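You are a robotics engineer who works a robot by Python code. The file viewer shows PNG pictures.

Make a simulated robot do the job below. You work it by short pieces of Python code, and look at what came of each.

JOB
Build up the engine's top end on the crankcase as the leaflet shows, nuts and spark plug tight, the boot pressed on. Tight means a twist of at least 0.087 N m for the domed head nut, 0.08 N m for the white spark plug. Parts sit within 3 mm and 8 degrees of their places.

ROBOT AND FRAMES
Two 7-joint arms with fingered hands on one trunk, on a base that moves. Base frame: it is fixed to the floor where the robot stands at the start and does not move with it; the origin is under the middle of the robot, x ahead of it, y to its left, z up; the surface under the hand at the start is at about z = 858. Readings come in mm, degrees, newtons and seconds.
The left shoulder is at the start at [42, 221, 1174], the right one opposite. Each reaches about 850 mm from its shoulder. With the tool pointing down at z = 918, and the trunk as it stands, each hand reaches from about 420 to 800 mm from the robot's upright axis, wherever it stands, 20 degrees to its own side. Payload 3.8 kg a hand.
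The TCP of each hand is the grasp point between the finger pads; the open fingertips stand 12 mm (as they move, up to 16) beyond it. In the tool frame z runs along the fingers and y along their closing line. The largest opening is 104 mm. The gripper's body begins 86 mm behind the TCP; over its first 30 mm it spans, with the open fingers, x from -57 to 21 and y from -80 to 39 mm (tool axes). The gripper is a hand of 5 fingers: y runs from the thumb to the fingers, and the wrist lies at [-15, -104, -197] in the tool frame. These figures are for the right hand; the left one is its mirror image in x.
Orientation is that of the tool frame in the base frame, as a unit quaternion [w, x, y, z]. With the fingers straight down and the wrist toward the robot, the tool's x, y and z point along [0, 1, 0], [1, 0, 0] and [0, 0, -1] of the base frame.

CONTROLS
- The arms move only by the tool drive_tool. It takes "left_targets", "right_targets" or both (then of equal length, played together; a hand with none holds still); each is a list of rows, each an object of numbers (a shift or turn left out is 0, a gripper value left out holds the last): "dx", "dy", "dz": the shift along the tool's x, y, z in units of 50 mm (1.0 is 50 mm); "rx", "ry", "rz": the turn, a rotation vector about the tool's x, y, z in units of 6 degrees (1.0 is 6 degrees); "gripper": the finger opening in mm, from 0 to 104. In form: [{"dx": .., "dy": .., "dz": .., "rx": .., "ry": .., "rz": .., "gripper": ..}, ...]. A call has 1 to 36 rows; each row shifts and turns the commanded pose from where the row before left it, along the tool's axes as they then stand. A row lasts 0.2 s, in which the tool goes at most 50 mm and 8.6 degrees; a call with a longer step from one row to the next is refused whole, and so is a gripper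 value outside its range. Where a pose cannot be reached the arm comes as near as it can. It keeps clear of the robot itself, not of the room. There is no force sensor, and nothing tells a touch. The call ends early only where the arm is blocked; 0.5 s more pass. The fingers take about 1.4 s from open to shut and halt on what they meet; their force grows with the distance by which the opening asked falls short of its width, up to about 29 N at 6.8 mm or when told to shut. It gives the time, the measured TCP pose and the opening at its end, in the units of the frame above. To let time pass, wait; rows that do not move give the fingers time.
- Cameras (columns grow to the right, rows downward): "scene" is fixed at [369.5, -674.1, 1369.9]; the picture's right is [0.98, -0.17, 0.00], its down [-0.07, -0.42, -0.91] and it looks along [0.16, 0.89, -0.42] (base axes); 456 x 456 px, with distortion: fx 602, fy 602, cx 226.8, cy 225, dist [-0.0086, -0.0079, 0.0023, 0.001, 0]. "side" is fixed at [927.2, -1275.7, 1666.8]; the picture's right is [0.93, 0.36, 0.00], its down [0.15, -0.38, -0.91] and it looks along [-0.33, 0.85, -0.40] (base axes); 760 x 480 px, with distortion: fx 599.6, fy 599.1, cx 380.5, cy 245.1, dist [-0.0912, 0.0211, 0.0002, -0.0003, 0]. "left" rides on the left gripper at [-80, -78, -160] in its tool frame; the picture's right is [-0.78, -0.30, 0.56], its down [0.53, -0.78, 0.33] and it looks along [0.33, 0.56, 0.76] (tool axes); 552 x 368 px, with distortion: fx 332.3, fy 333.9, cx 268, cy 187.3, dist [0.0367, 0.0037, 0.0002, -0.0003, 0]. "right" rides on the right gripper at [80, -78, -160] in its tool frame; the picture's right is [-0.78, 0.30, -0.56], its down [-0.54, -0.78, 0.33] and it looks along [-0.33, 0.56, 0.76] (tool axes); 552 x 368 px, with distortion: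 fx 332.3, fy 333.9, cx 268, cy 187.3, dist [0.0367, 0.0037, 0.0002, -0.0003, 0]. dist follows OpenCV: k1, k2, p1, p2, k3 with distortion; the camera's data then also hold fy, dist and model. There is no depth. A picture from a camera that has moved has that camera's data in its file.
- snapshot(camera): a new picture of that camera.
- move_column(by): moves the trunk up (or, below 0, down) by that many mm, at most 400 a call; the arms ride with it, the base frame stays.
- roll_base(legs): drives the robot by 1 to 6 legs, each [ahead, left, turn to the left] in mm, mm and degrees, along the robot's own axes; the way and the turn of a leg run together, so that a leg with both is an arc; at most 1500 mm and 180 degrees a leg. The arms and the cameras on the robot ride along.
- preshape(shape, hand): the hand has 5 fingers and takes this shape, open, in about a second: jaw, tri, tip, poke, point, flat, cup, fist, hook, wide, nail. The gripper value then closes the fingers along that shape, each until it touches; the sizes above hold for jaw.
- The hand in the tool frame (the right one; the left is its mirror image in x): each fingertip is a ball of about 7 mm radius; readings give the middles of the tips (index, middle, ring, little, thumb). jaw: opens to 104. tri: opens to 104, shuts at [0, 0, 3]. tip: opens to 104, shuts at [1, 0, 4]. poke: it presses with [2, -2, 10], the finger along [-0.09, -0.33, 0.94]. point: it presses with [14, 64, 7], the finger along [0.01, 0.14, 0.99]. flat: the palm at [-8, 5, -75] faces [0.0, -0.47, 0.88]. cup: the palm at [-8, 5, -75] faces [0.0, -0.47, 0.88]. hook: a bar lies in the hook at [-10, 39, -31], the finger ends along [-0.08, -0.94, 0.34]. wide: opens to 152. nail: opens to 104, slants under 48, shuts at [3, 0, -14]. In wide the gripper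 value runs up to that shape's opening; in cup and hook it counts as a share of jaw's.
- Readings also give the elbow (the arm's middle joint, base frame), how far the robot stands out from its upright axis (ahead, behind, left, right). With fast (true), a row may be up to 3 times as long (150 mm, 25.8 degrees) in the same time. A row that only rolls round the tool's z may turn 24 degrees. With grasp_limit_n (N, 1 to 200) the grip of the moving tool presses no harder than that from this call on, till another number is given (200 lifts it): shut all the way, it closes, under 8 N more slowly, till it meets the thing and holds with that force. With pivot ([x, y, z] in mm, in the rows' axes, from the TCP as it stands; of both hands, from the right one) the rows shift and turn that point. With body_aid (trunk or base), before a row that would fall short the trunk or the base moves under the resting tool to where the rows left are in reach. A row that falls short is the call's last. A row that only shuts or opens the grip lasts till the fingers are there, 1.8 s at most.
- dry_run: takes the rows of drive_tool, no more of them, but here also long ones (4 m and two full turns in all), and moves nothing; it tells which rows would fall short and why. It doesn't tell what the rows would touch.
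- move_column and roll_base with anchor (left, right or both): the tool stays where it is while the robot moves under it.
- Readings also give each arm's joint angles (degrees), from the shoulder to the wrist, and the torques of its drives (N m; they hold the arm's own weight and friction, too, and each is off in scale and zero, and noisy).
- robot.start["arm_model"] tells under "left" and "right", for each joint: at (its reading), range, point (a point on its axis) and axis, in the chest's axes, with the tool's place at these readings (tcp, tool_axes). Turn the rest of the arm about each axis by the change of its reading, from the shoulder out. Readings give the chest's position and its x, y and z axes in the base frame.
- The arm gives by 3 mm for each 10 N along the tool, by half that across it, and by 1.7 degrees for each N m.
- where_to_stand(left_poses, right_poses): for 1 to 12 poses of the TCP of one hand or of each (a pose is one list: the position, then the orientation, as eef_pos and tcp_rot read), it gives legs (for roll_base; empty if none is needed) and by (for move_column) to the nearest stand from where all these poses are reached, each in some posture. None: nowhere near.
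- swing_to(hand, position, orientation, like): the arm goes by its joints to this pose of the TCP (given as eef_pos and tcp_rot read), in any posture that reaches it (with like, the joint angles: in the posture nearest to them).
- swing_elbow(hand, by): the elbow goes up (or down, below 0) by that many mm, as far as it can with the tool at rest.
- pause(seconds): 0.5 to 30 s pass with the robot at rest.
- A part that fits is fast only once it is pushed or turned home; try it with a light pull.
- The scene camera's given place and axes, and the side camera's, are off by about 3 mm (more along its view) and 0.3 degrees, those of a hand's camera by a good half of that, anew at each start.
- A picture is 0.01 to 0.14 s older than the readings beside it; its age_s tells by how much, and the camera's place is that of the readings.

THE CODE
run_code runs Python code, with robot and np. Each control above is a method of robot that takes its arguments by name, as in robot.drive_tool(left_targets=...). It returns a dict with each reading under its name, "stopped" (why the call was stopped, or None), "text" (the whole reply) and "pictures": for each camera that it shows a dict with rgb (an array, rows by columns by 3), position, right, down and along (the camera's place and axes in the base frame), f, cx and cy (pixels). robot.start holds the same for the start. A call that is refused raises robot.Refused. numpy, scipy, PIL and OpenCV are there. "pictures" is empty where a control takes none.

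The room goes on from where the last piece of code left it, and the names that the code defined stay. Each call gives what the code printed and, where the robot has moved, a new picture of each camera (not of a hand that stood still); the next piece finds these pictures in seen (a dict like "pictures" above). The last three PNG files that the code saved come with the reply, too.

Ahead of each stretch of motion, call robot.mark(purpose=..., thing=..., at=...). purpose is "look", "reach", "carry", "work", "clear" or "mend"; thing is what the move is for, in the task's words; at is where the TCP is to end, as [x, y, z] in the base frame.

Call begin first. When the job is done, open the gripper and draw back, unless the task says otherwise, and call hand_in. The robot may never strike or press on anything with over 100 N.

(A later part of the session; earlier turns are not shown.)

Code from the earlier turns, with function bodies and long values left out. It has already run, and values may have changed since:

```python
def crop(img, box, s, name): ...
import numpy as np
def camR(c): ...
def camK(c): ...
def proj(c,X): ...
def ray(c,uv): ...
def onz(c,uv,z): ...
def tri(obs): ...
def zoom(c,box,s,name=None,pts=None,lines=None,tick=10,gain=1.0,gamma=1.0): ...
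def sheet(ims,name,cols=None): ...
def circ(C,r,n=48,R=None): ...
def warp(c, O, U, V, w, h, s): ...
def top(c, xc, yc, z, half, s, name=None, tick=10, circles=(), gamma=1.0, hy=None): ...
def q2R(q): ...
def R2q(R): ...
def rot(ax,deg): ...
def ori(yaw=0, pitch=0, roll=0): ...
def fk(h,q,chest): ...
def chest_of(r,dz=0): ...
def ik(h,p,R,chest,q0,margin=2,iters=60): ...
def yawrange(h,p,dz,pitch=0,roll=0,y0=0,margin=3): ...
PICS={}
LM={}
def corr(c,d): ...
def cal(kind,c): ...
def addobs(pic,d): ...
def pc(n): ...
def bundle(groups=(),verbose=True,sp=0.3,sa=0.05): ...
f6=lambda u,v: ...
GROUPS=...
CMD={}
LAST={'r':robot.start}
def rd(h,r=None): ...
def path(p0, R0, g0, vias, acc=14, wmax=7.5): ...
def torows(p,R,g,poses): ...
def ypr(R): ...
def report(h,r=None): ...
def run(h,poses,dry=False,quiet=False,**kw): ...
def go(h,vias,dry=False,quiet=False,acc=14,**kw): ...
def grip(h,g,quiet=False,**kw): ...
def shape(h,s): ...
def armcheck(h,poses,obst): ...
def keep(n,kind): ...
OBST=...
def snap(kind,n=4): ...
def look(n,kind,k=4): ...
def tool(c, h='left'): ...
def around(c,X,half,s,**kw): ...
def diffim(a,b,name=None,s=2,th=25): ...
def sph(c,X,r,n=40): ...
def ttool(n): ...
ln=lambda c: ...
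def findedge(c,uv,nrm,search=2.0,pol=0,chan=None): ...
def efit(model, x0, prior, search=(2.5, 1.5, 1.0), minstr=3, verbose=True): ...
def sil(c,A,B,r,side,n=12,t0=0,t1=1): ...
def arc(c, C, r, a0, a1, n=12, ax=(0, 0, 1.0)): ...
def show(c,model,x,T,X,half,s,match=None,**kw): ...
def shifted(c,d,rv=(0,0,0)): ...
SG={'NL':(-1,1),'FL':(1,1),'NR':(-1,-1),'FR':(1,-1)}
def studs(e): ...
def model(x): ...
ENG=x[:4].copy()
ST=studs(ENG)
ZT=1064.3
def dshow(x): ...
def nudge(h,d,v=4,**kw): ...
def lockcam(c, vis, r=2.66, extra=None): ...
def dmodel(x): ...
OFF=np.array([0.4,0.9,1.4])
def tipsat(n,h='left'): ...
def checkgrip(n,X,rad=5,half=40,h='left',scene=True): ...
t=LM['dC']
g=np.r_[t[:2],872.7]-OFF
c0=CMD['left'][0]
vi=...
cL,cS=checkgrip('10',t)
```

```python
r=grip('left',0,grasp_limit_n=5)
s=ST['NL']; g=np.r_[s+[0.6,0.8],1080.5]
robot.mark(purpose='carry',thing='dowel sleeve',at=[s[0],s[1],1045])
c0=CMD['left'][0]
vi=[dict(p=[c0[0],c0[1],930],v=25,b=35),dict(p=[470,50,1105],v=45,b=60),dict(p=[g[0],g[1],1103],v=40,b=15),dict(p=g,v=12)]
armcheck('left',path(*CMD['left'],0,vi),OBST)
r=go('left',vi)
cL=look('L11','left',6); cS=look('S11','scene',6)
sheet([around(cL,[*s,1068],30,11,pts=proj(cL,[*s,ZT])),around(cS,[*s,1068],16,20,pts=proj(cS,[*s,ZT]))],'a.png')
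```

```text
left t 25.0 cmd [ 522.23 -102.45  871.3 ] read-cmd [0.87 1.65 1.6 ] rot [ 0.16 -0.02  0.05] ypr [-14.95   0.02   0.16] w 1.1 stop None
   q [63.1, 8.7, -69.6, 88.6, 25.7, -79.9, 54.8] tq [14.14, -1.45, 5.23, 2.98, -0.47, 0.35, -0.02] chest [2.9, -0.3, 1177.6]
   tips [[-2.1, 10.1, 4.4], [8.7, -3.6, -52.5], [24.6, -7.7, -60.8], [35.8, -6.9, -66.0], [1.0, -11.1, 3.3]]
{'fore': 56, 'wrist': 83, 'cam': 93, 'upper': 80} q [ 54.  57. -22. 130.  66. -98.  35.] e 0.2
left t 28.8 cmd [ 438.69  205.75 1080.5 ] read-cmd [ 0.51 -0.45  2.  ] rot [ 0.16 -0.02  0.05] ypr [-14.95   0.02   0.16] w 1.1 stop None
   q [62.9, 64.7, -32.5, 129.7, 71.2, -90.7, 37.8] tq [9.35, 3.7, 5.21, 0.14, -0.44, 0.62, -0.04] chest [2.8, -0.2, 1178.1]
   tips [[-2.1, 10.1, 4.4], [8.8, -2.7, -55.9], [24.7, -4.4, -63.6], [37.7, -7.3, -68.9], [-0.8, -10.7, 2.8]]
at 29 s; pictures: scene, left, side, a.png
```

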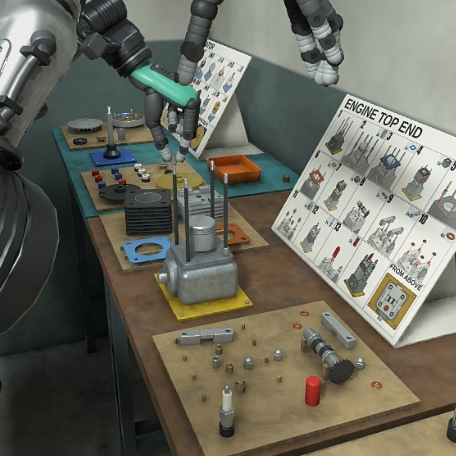

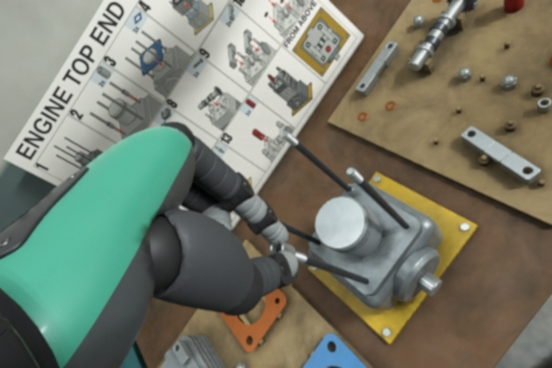

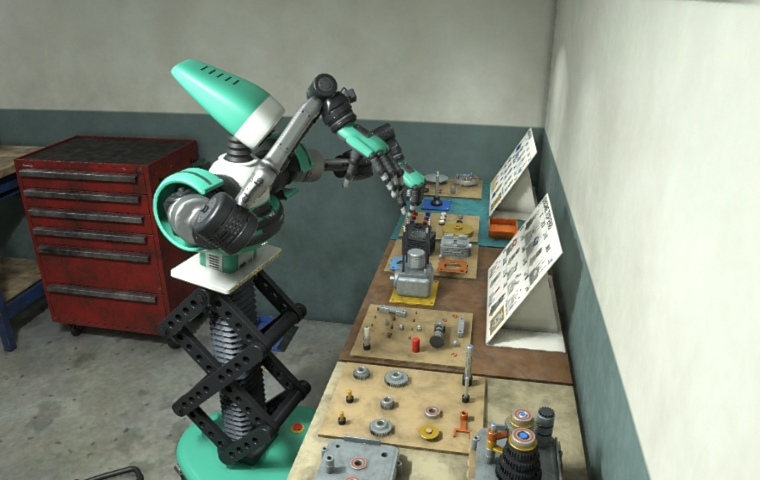

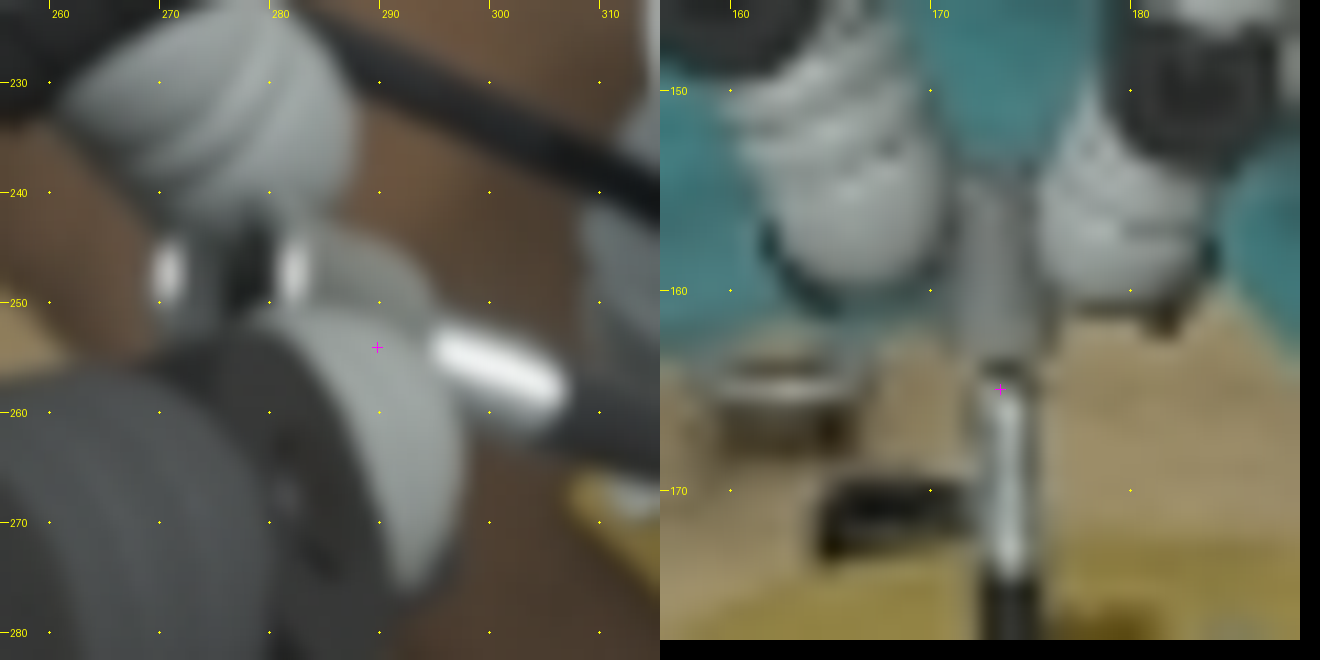

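```python
cL=lockcam(cL,dict(FR=(985,1035),NR=(945,1035),NL=(945,1040)))
def dmodel(x):
    B=x[:3]; a=np.array([np.tan(np.radians(x[3])),np.tan(np.radians(x[4])),1.]); a/=np.linalg.norm(a); Tt=B+a*x[6]; r=x[5]
    return [(cS,sil(cS,B,Tt,r,1,6,0.05,0.3)),(cS,sil(cS,B,Tt,r,-1,6,0.05,0.3)),(cS,arc(cS,B,r,-60,-35,4,a)),(cS,arc(cS,B,r,35,60,4,a)),
            (cL,sil(cL,B,Tt,r,1,8,0.0,0.7)),(cL,arc(cL,B,r,20,90,10,a)),(cL,arc(cL,Tt,r,170,215,6,a))]
X,rr=tri([(cL,(276.4,247.3)),(cS,(173.3,154.0))]); print(X,rr,X[:2]-s)
xd,T=efit(dmodel,[X[0],X[1],X[2]-13,0,0,4.9,13],[2,2,1,4,4,.1,.5],search=(2,1.5,1))
print(xd[:2]-s)
sheet([show(cL,dshow,xd,T,xd[:3],22,14,pts=proj(cL,[[*s,ZT],xd[:3]])),show(cS,dshow,xd,T,xd[:3],12,25,pts=proj(cS,[[*s,ZT],xd[:3]]))],'a.png')
```

```text
fit [-0.18  0.16 -0.    0.04  0.01 -0.04] sd [0.19 0.2  0.8  0.04 0.04 0.04] rms 0.19
[ 437.59  203.68 1081.91] [-0.15 -0.12 -0.42  0.31] [-0.5  -1.26]
fit [ 437.54  204.27 1068.05   -0.09    0.17    4.88   12.93] sd [0.29 0.18 0.43 2.57 1.8  0.09 0.42] rms 0.10
[-0.55 -0.68]
at 29 s; pictures: a.png
```

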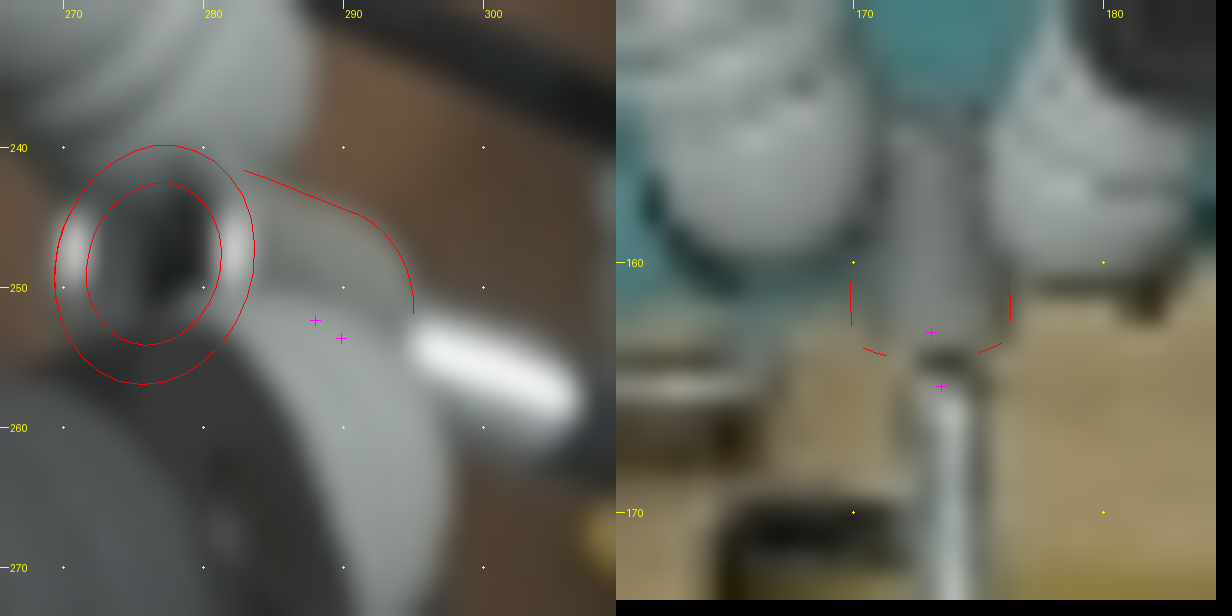

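```python
c0=CMD['left'][0]
r=go('left',[dict(p=c0+[0.7,0.8,-2],v=2.5,b=.5),dict(p=c0+[0.7,0.8,-10],v=2.5)])
cL=look('L12','left',4); cS=look('S12','scene',4)
sheet([around(cL,[*s,1062],26,10),around(cS,[*s,1062],16,16)],'a.png')
```

```text
left t 30.1 cmd [ 439.39  206.55 1070.5 ] read-cmd [0.51 1.15 0.3 ] rot [ 0.16 -0.02  0.05] ypr [-14.95   0.02   0.16] w 0.0 stop None
   q [61.0, 65.6, -32.8, 130.1, 70.3, -88.9, 37.7] tq [9.34, 4.03, 5.3, 0.32, -0.54, 0.64, 0.01] chest [2.6, -0.2, 1178.1]
   tips [[-2.1, 7.7, 5.3], [8.8, -2.7, -55.9], [24.7, -4.4, -63.6], [37.7, -7.3, -68.9], [-1.9, -11.8, 3.5]]
at 30 s; pictures: scene, left, side, a.png
```

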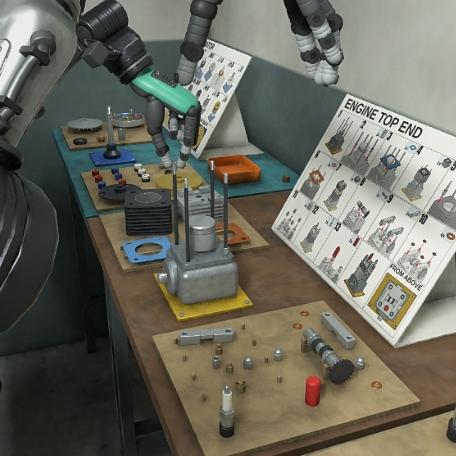

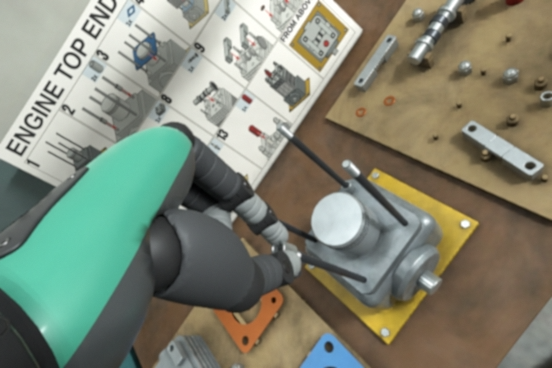

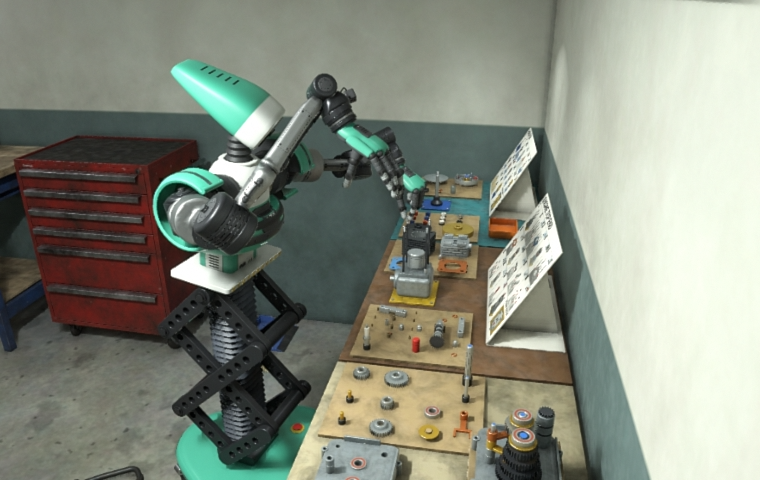

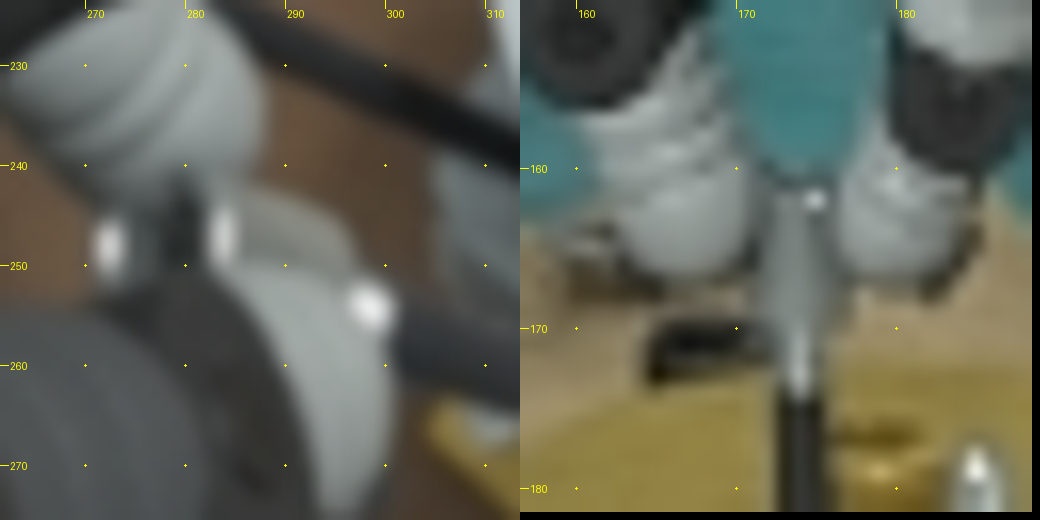

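```python
r=nudge('left',[-0.2,-0.7,-27],v=10)
robot.mark(purpose='clear',thing='dowel sleeve',at=[439,206,1090])
r=grip('left',24)
cS=look('S13','scene',6); cL=look('L13','left',6)
zoom(cS,(112,180,255,275),10,'a.png')
zoom(cL,(140,150,480,368),4.5,'b.png',tick=20)
```

```text
left t 31.1 cmd [ 439.19  205.85 1043.5 ] read-cmd [-0.59  1.85  0.6 ] rot [ 0.16 -0.02  0.05] ypr [-14.95   0.02   0.16] w 0.0 stop None
   q [56.5, 68.1, -33.4, 132.2, 67.8, -84.5, 38.5] tq [8.67, 4.59, 5.42, 0.54, -0.21, 0.28, -0.08] chest [3.1, -0.2, 1178.1]
   tips [[-0.9, 9.4, 5.1], [8.8, -2.7, -55.9], [24.7, -4.4, -63.6], [37.7, -7.3, -68.9], [-1.3, -11.3, 3.6]]
left t 32.9 cmd [ 439.19  205.85 1043.5 ] read-cmd [-0.99  2.15  0.8 ] rot [ 0.16 -0.02  0.05] ypr [-14.95   0.02   0.16] w 24.3 stop None
   q [56.5, 68.1, -33.4, 132.2, 67.9, -84.5, 38.5] tq [9.47, 3.66, 5.34, 0.38, -0.37, 0.54, -0.03] chest [2.8, -0.2, 1178.1]
   tips [[0.4, 20.0, 4.3], [8.1, -3.8, -49.0], [24.7, -6.2, -55.9], [37.4, -7.0, -62.8], [0.2, -20.1, 3.4]]
at 33 s; pictures: scene, left, side, a.png, b.png
```

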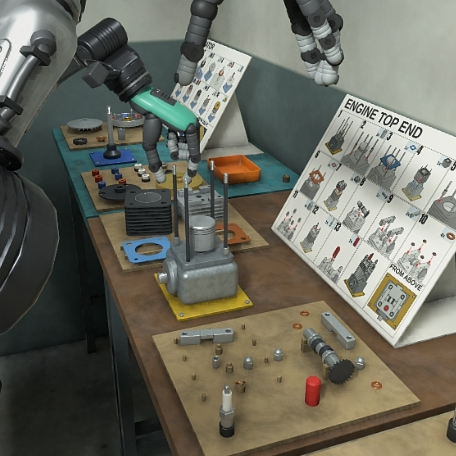

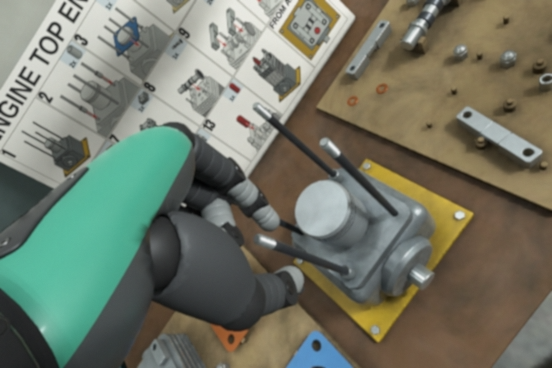

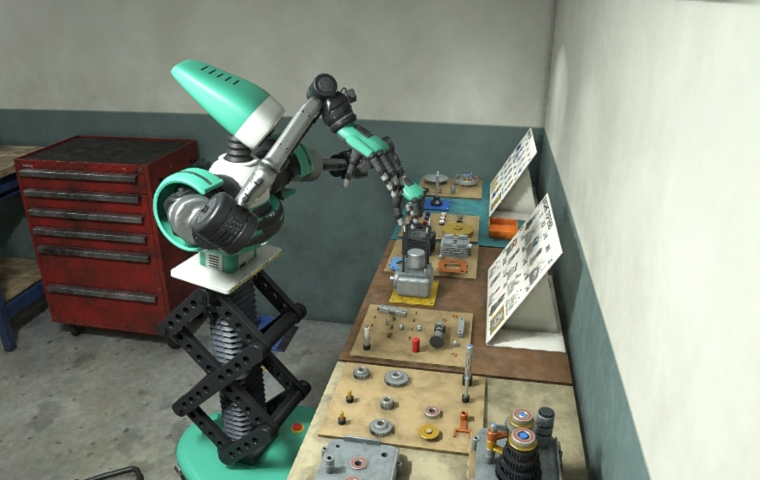

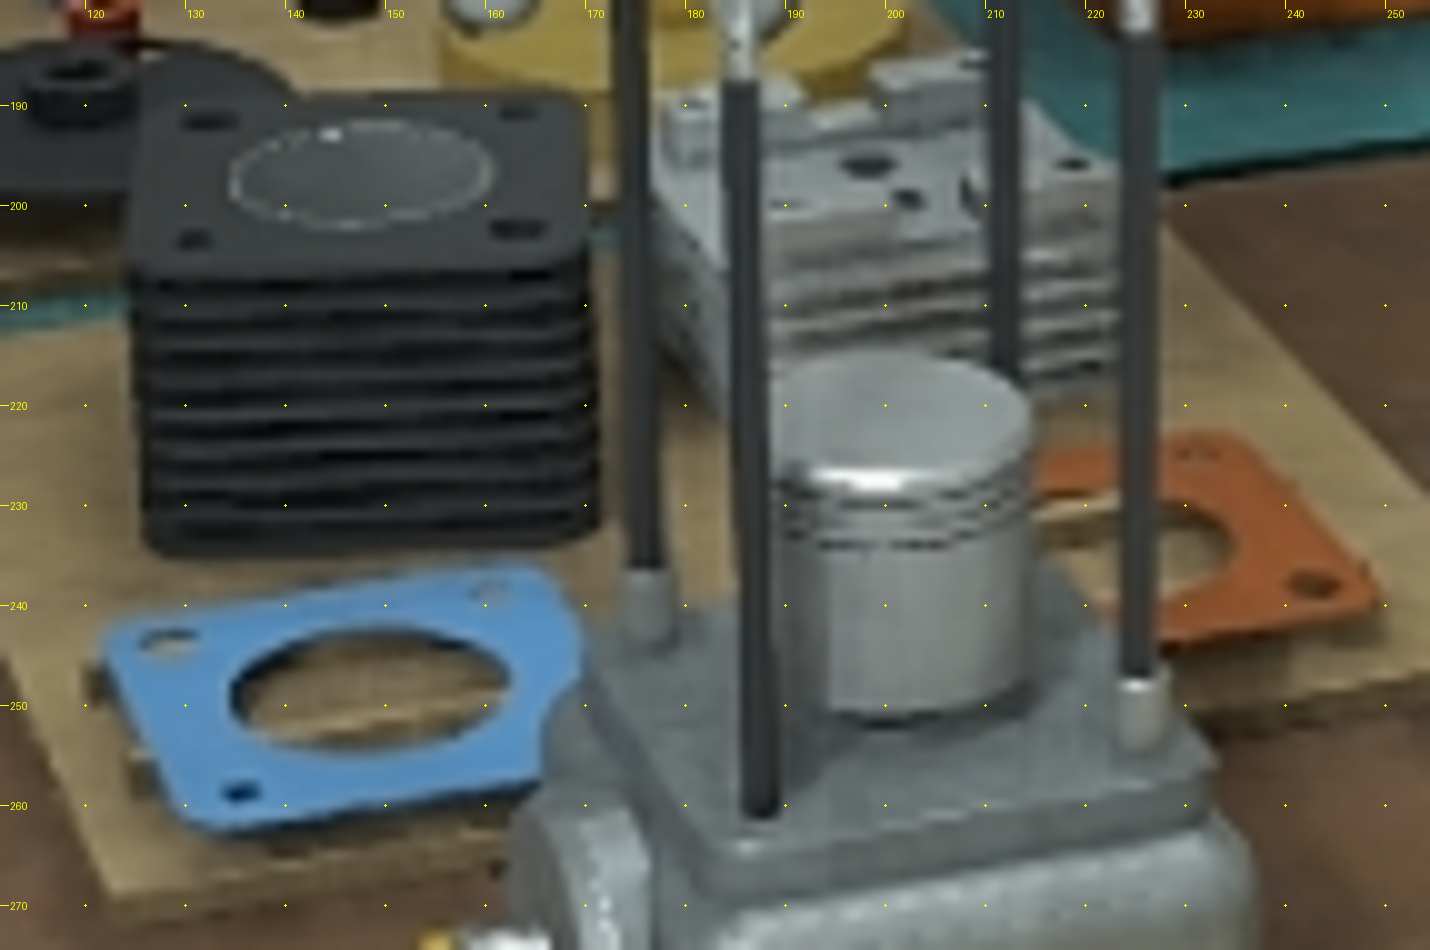

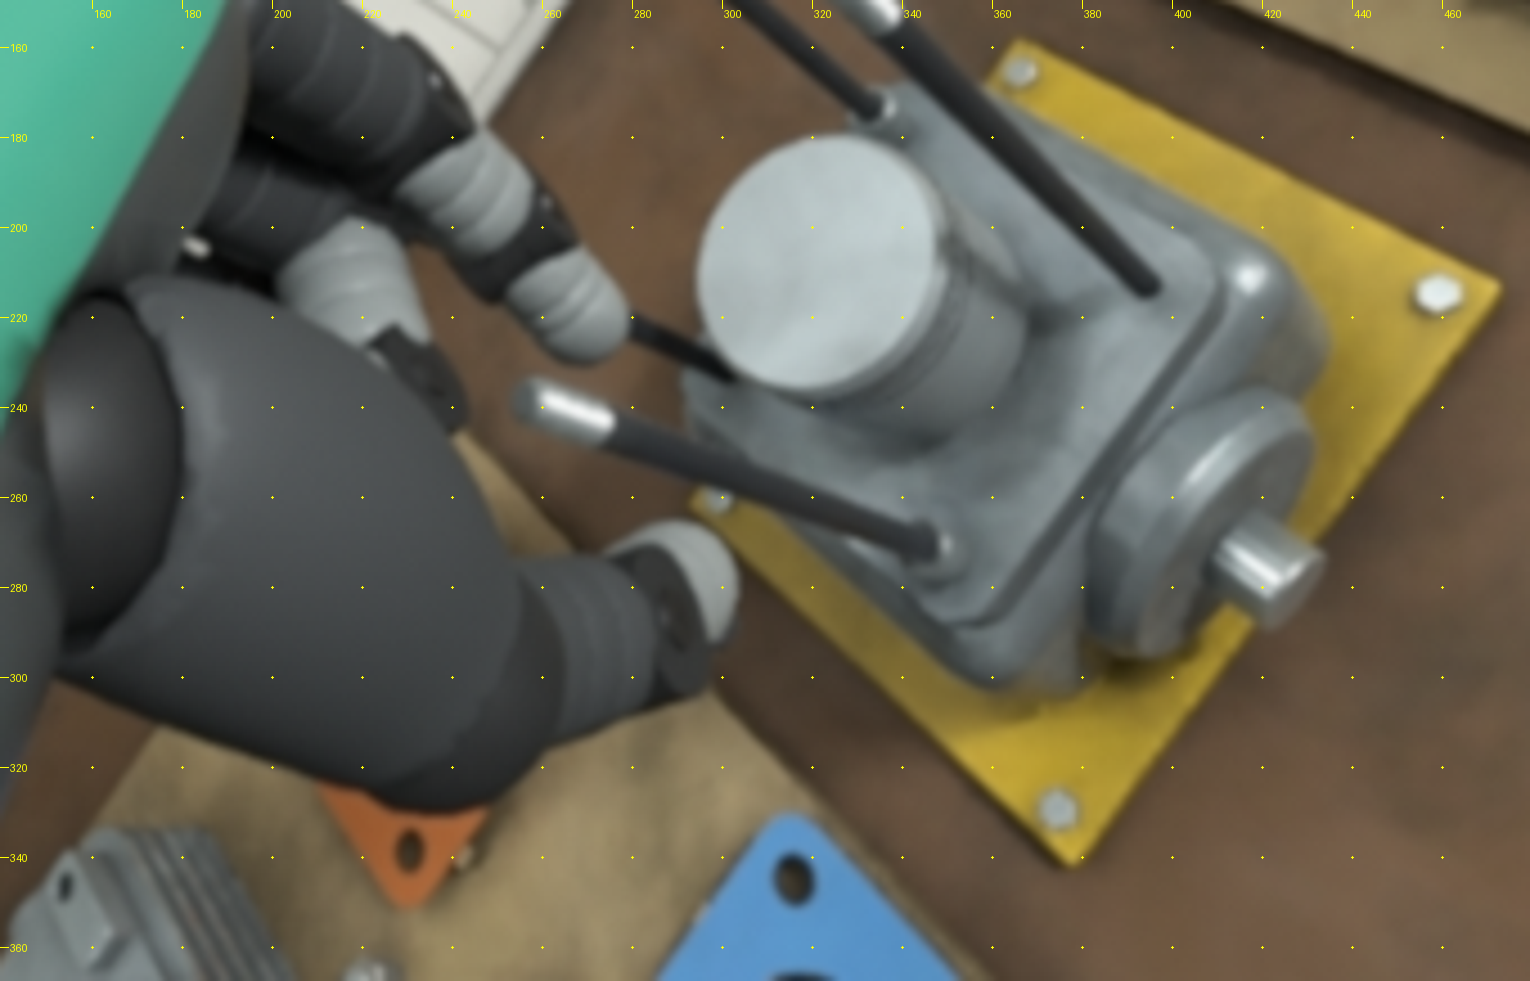

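```python
addobs('L13',dict(scrFR=(366.2,165.3),scrNR=(459.2,214.4),scrNL=(374.6,329.5),bFRh=(315.9,345),oNLh=(230.6,338.5)))
addobs('L0',dict(scrNL=(474.7,322.2),bFRh=(416.3,321),bFLh=(377,350),oNLh=(332.2,296),oFRh=(340.2,235.6),oNRh=(365.5,269.5),oFLh=(310.2,261.3)))
addobs('S0',dict(bFLh=(160.3,238.6),bNLh=(128.4,243.6),bNRh=(135.5,258.7),oFRh=(243,238),oFLh=(231.3,224.7)))
addobs('D0',dict(bNRh=(392.7,266.7)))
GROUPS[6].append('scrNL'); GROUPS.append(['bFRh','bFLh','oNLh','oFRh','oFLh'])
bundle(GROUPS,verbose=True)
for k in ('bFRh','bFLh','oNLh','oFRh','oFLh','scrNL'): print(k,LM[k])
print(np.mean([LM[k+'t'] for k in SG],0))
cS=pc('S13'); cL0=pc('L0'); cL13=pc('L13')
z=LM['bFRh'][2]
print([onz(cS,uv,z) for uv in ((128.4,243.6),(135.5,258.7))])
for zc in (920,925,930): print(zc,[onz(cS,uv,zc)[:2] for uv in ((132.5,191.7),(163.3,190.8),(130.8,203.5),(163.3,202.3))])
print([onz(cS,uv,858)[:2] for uv in ((130,235.2),(165,234.3))])
```

```text
scene [-0.18 -0.49 -1.32 -0.14  0.14  0.23]
side [ 2.47 -0.    0.88 -0.04 -0.16 -0.02]
left [ 0.4   1.54 -0.14 -0.1  -0.05 -0.11]
right [ 0.73 -0.29 -0.8  -0.01  0.01 -0.06]
S0 rms 0.21  [('pist', [-1.1, 0.2])]
D0 rms 0.14  []
L0 rms 0.20 [ 0.04  0.97 -0.49 -0.    0.03  0.03] [('bFL', [-0.7, -0.5])]
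R0 rms 0.21 [ 0.24 -0.1  -0.1  -0.    0.   -0.02] [('bNR', [-0.8, -0.1])]
L1 rms 0.09 [-0.44  0.63  0.23  0.03  0.02  0.  ] []
L2 rms 0.15 [ 0.18 -0.25 -0.37 -0.02  0.01  0.02] []
L3 rms 0.15 [ 0.17  0.35  0.3   0.03 -0.03  0.01] []
L6 rms 0.16 [ 0.01 -0.39  0.07 -0.   -0.03 -0.04] []
L13 rms 0.15 [ 0.17 -0.73  0.22 -0.07 -0.01 -0.06] []
bFRh [431.73 291.47 867.85]
bFLh [419.79 352.1  867.85]
oNLh [501.75 378.95 867.83]
oFRh [574.25 329.51 867.83]
oFLh [562.59 390.41 867.86]
scrNL [408.9  235.85 859.16]
[ 474.29  180.16 1064.19]
[array([359.48, 340.95, 867.85]), array([370.51, 278.86, 867.85])]
920 [array([373.97, 469.54]), array([435.63, 464.18]), array([368.97, 408.31]), array([431.13, 403.94])]
925 [array([373.91, 456.85]), array([434.9 , 451.55]), array([368.97, 396.3 ]), array([430.45, 391.98])]
930 [array([373.86, 444.15]), array([434.16, 438.92]), array([368.97, 384.28]), array([429.76, 380.01])]
[array([363.21, 397.11]), array([430.84, 389.86])]
at 33 s; pictures: none, as the robot has not moved
```

```python
cS,cL0,cL6=pc('S6'),pc('L0'),pc('L6')
x,T=efit(model,[*ENG,2.7,0,0,0,0,0,0],[2,2,1,.5,.5]+[.5]*6); ENG=x[:4].copy(); ST=studs(ENG); print(ST)
OBST=np.array([[*s[:2],z] for s in ST.values() for z in np.arange(930,1066,5)])
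BG=np.array([395.4,315.9,867.85])
robot.mark(purpose='reach',thing='blue base gasket',at=[395.4,315.9,871])
c0=CMD['left'][0]
vi=[dict(p=[c0[0],c0[1],1092],v=25,b=18),dict(p=[405,295,1075],R=ori(3),g=70,v=40,b=40),dict(p=[BG[0],BG[1]-1,925],R=ori(10.9),g=104,v=40)]
ps=path(*CMD['left'],24,vi+[dict(p=[BG[0],BG[1],870],v=15)]); armcheck('left',ps,OBST); r=run('left',ps,dry=True)
print(np.array([p for p,_,_ in ps]).round())
```

```text
fit [474.27 180.34  10.77  62.12   2.66  -0.34   0.26   0.     0.13  -0.32   0.  ] sd [0.07 0.44 0.03 0.1  0.02 0.15 0.46 0.5  0.13 0.41 0.5 ] rms 0.26
{'NL': array([437.95, 205.04]), 'FL': array([498.98, 216.66]), 'NR': array([449.56, 144.02]), 'FR': array([510.59, 155.63])}
{'fore': 137, 'wrist': 102, 'cam': 75, 'upper': 310} q [ 31.  95. -49. 137.  37. -55.  76.] e 0.3
14 rows: every row is in reach
left fingertips at the last pose, as now bent (base frame): [[415.0, 321.0, 867.0], [390.0, 324.0, 920.0], [384.0, 340.0, 927.0], [381.0, 352.0, 934.0], [375.0, 313.0, 868.0]]
[[ 439.  206. 1055.]
 [ 439.  206. 1078.]
 [ 435.  217. 1089.]
 [ 423.  248. 1084.]
 [ 411.  280. 1073.]
 [ 404.  297. 1049.]
 [ 401.  303. 1012.]
 [ 399.  308.  974.]
 [ 397.  312.  942.]
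 [ 396.  314.  923.]
 [ 395.  315.  909.]
 [ 395.  315.  894.]
 [ 395.  316.  880.]
 [ 395.  316.  870.]]
at 33 s; pictures: scene, side
```

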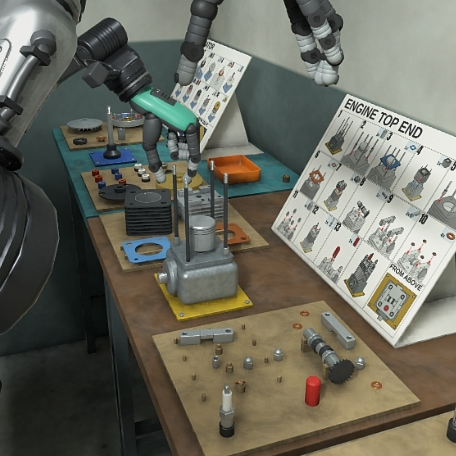

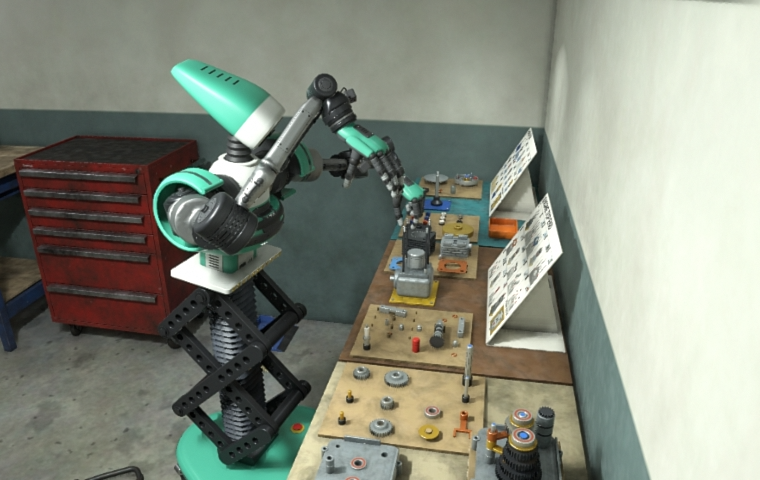

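```python
r=go('left',vi); r=shape('left','tri')
cL=look('L14','left',6); cS=look('S14','scene',4)
top(cL,410,330,867.85,75,6,'a.png')
```

```text
left t 35.6 cmd [395.4 314.9 925. ] read-cmd [-1.3  2.2  0. ] rot [-0.27  0.22  0.13] ypr [11.03  0.27 -0.22] w 97.0 stop None
   q [39.8, 99.7, -47.4, 140.1, 49.1, -57.6, 70.4] tq [6.0, 5.95, 5.45, 0.48, -0.45, 0.14, -0.04] chest [2.2, 0.6, 1180.1]
   tips [[-0.4, 56.7, 3.3], [7.4, -3.6, -47.4], [25.0, -7.6, -55.0], [35.3, -7.8, -62.7], [0.5, -57.8, 2.0]]
left t 36.6 cmd [395.4 314.9 925. ] read-cmd [-1.1  2.1  0.3] rot [-0.27  0.22  0.13] ypr [11.03  0.27 -0.22] w 95.3 stop None
   q [39.8, 99.7, -47.4, 140.1, 49.2, -57.6, 70.3] tq [5.85, 6.38, 5.17, 0.59, -0.52, 0.26, -0.01] chest [2.3, 0.7, 1180.1]
   tips [[-9.5, 57.5, 2.7], [9.3, 53.0, 4.8], [25.0, -7.6, -55.0], [35.3, -7.8, -62.7], [0.4, -59.1, 1.7]]
at 37 s; pictures: scene, left, side, a.png
```

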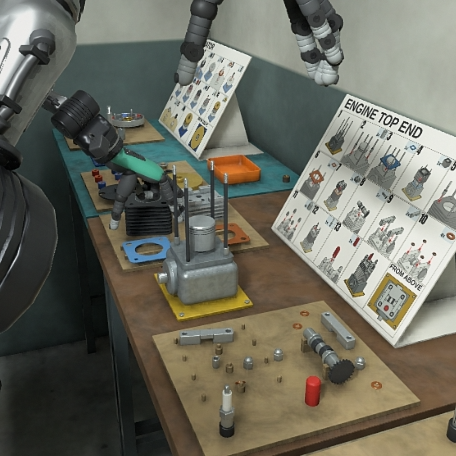

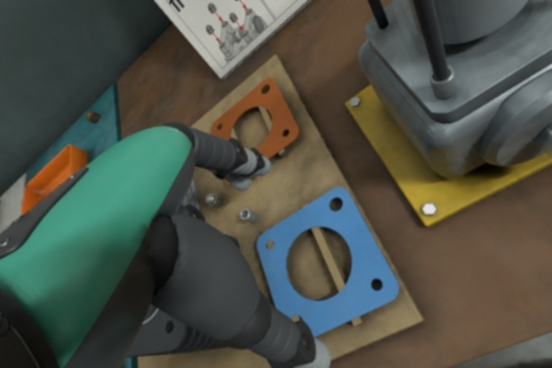

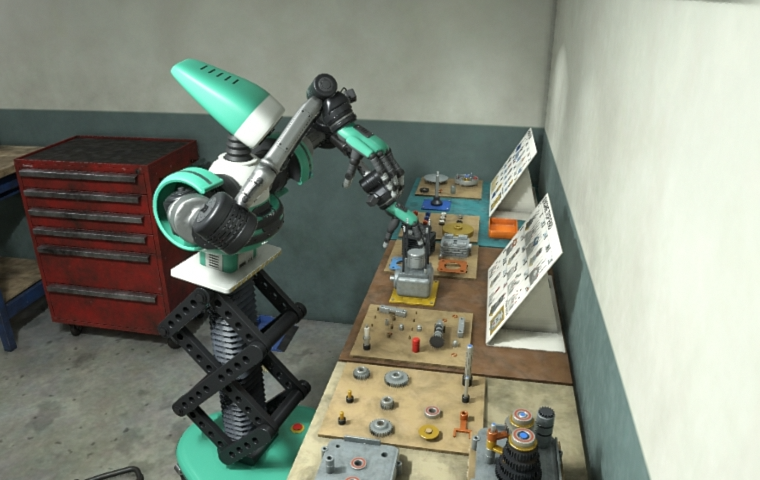

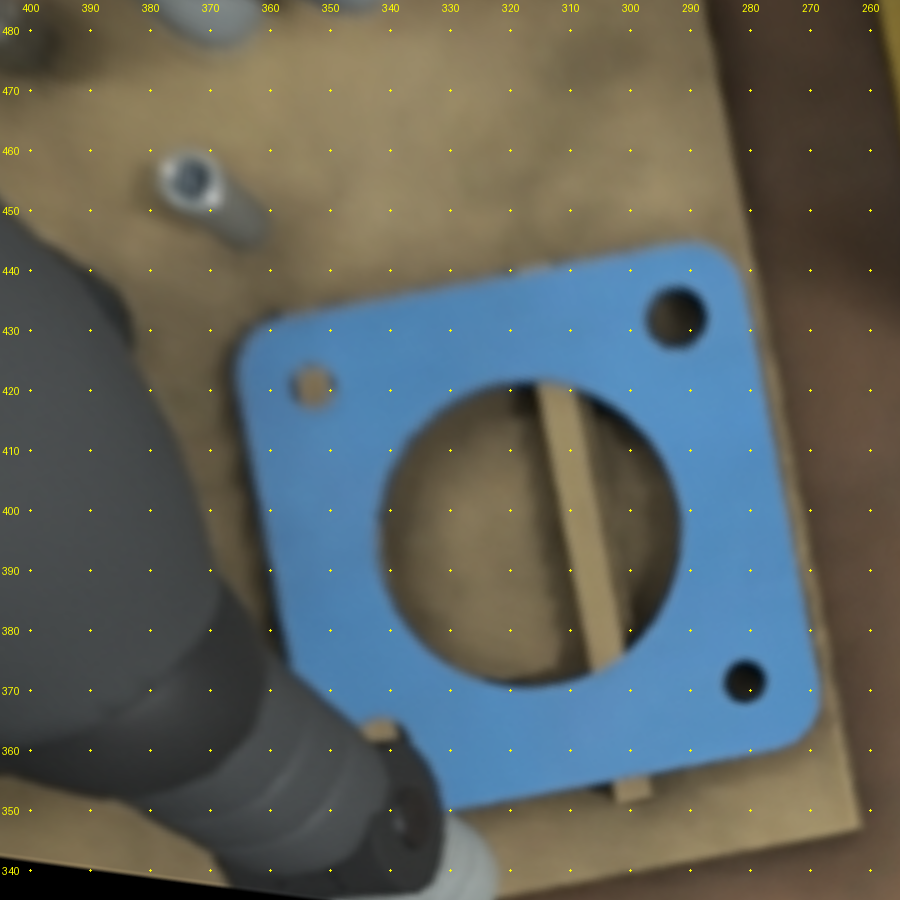

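```python
def sqedges(c,C,R,half,cr,sides=(0,1,2,3),n=14,hy=None,**o):
    hy=hy or half; out=[]
    for k in sides:
        a,b=(half,hy) if k%2==0 else (hy,half)
        t=np.linspace(-b+cr,b-cr,n); q=np.c_[np.full(n,a),t,0*t]@rot('z',90*k).T
        out.append((c,C+q@R.T,o))
    return out
def ring(c,C,R,xy,r,a0=0,a1=360,n=20,**o):
    t=np.radians(np.linspace(a0,a1,n)); q=np.c_[xy[0]+r*np.cos(t),xy[1]+r*np.sin(t),0*t]; return (c,C+q@R.T,o)
BLUE=[-1,0,1]; cS=pc('S13')
def gm(x):
    C=x[:3]; R=rot('z',x[3]); b=shifted(cL,x[8:11]); h=31.06; o=dict(chan=BLUE)
    return (sqedges(b,C,R,x[4],10,(0,3),**o)+[ring(b,C,R,(0,0),x[5],n=50,**o),ring(b,C,R,(h,-h),x[6],**o),ring(b,C,R,(h,h),x[7],**o),ring(b,C,R,(-h,-h),x[7],**o)]
      +sqedges(cS,C,R,x[4],10,(1,2),**o)+[ring(cS,C,R,(0,0),x[5],n=40,**o),ring(cL0,C,R,(0,0),x[5],-80,60,**o)]+sqedges(cL0,C,R,x[4],10,(0,),**o))
x,T=efit(gm,[*BG,10.8,42,25,5.3,3.7,0,0,0],[2,2,1,2,2,1,1,1,1,1,1]); BG=x[:3]; GP=x.copy()
cL=shifted(cL,x[8:11]); p,R=tool(PICS['L14'][1]); print('true tcp',p+x[8:11],CMD['left'][0])
sheet([zoom(cL,(120,160,260,368),4,gamma=.55),zoom(cS,(118,180,180,242),13,gamma=.6)],'a.png')
```

```text
fit [395.59 316.54 866.88  10.69  43.36  25.47   4.82   3.3   -0.77  -1.     0.71] sd [0.07 0.14 0.14 0.05 0.05 0.04 0.05 0.04 0.11 0.16 0.24] rms 0.15
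true tcp [394.78 315.62 925.67] [395.4 314.9 925. ]
at 37 s; pictures: a.png
```

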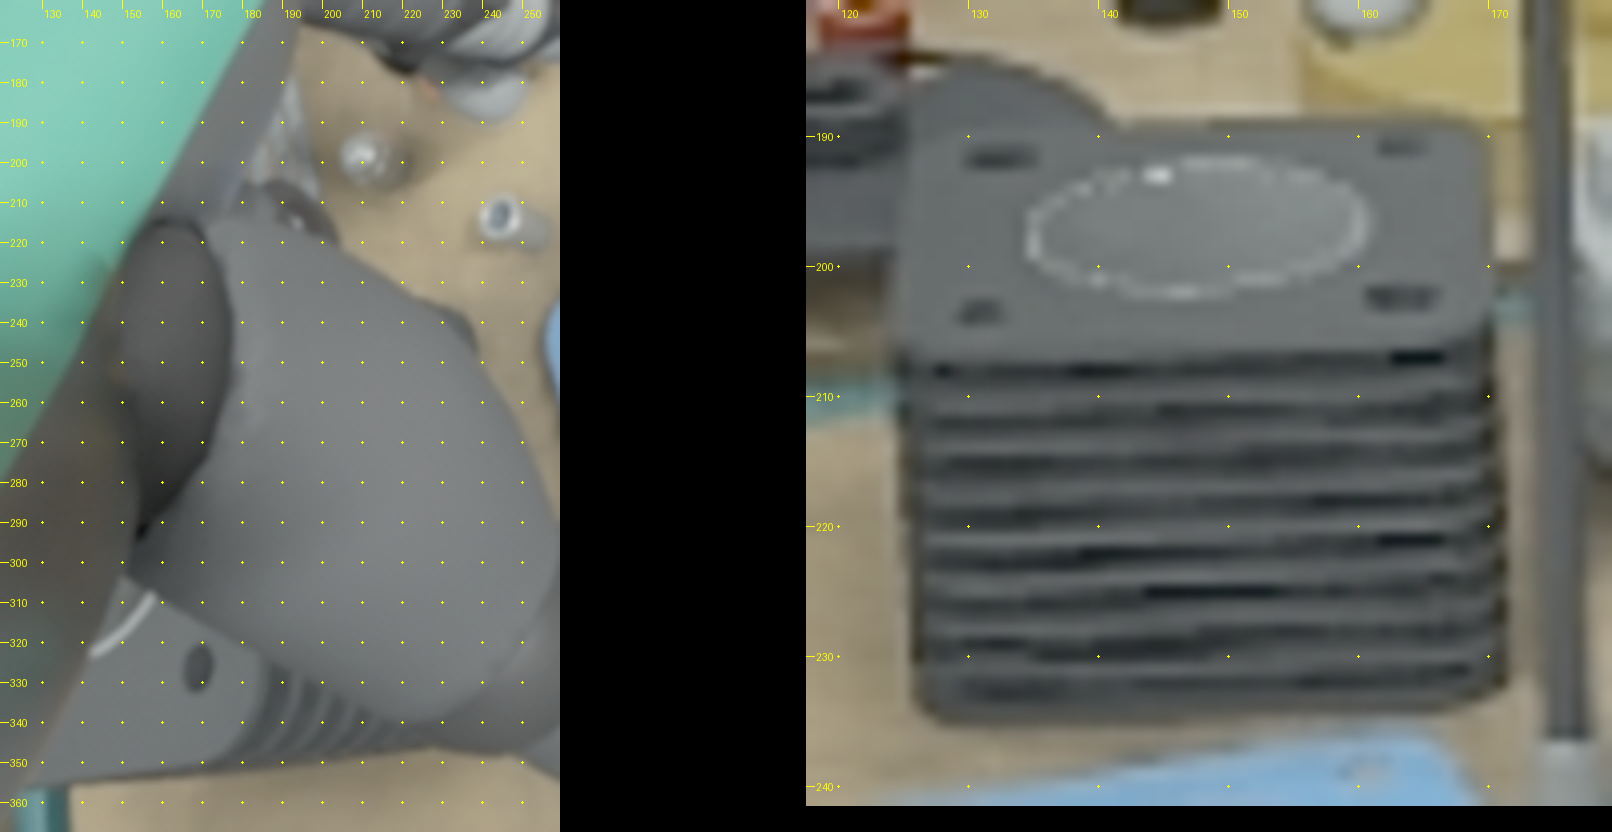

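```python
X,rr=tri([(cL,(169,326.5)),(cS,(130.8,203.5))]); print(X,rr)
H=np.array([onz(cS,uv,X[2]) for uv in ((132.5,191.7),(163.3,190.8),(130.8,203.5),(163.3,202.3))]); print(H,H.mean(0))
CY=H.mean(0); print(np.degrees(np.arctan2(*((H[1]+H[3]-H[0]-H[2])[[1,0]]))))
print([onz(cL,uv,X[2]) for uv in ((182,335),(175,346),(150,353))])
print('dD',tri([(cL,(244.4,213.3)),(cL0,(353,329.3))]),'nut',tri([(cL,(210.6,198)),(cL0,(320.5,317.5))]))
```

```text
[369.53 407.68 920.54] [ 0.05  0.09  0.28 -0.15]
[[373.96 468.15 920.54]
 [435.55 462.81 920.54]
 [368.97 407.   920.54]
 [431.06 402.64 920.54]] [402.39 435.15 920.54]
-4.490251856060226
[array([362.25, 395.8 , 920.54]), array([356.99, 402.17, 920.54]), array([356.79, 425.74, 920.54])]
dD (array([451.24, 368.16, 874.27]), array([ 0., -0., -0.,  0.])) nut (array([482.67, 406.57, 871.23]), array([-0.1 ,  0.13,  0.12, -0.21]))
at 37 s; pictures: none, as the robot has not moved
```

```python
g=np.r_[(BG+rot('z',10.7)@[0,7.5,0])[:2],870.0]-[-0.6,0.7,0.7]
r=go('left',[dict(p=[g[0],g[1],895],R=ori(10.6,1),v=20,b=10),dict(p=g,v=12)])
cL=look('L15','left',4); cS=look('S15','scene',4); p,R=tool(PICS['L15'][1]); print(p,ypr(R))
tp=tipsat('L15')
sheet([zoom(cL,(190,130,400,368),3.5,gamma=.7,tick=20),zoom(cS,(105,195,195,275),10,gamma=.7,lines=[proj(cS,sph(cS,t,7)) for t in tp[[0,1,4]]])],'a.png')
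```

```text
left t 38.3 cmd [394.79 323.21 869.3 ] read-cmd [-0.69  1.29  0.5 ] rot [-0.09  0.02 -0.14] ypr [10.46 -0.97 -0.09] w 98.4 stop None
   q [34.6, 96.9, -53.9, 136.9, 34.9, -51.9, 76.4] tq [5.52, 6.61, 5.19, 0.89, -0.55, 0.07, -0.06] chest [2.3, 0.7, 1180.1]
   tips [[-9.5, 57.5, 2.7], [8.8, 58.6, 4.7], [25.0, -7.6, -55.0], [35.3, -7.8, -62.7], [0.4, -59.1, 1.7]]
[395.4  324.31 869.95] [10.35 -1.16 -0.19]
at 38 s; pictures: scene, left, side, a.png
```

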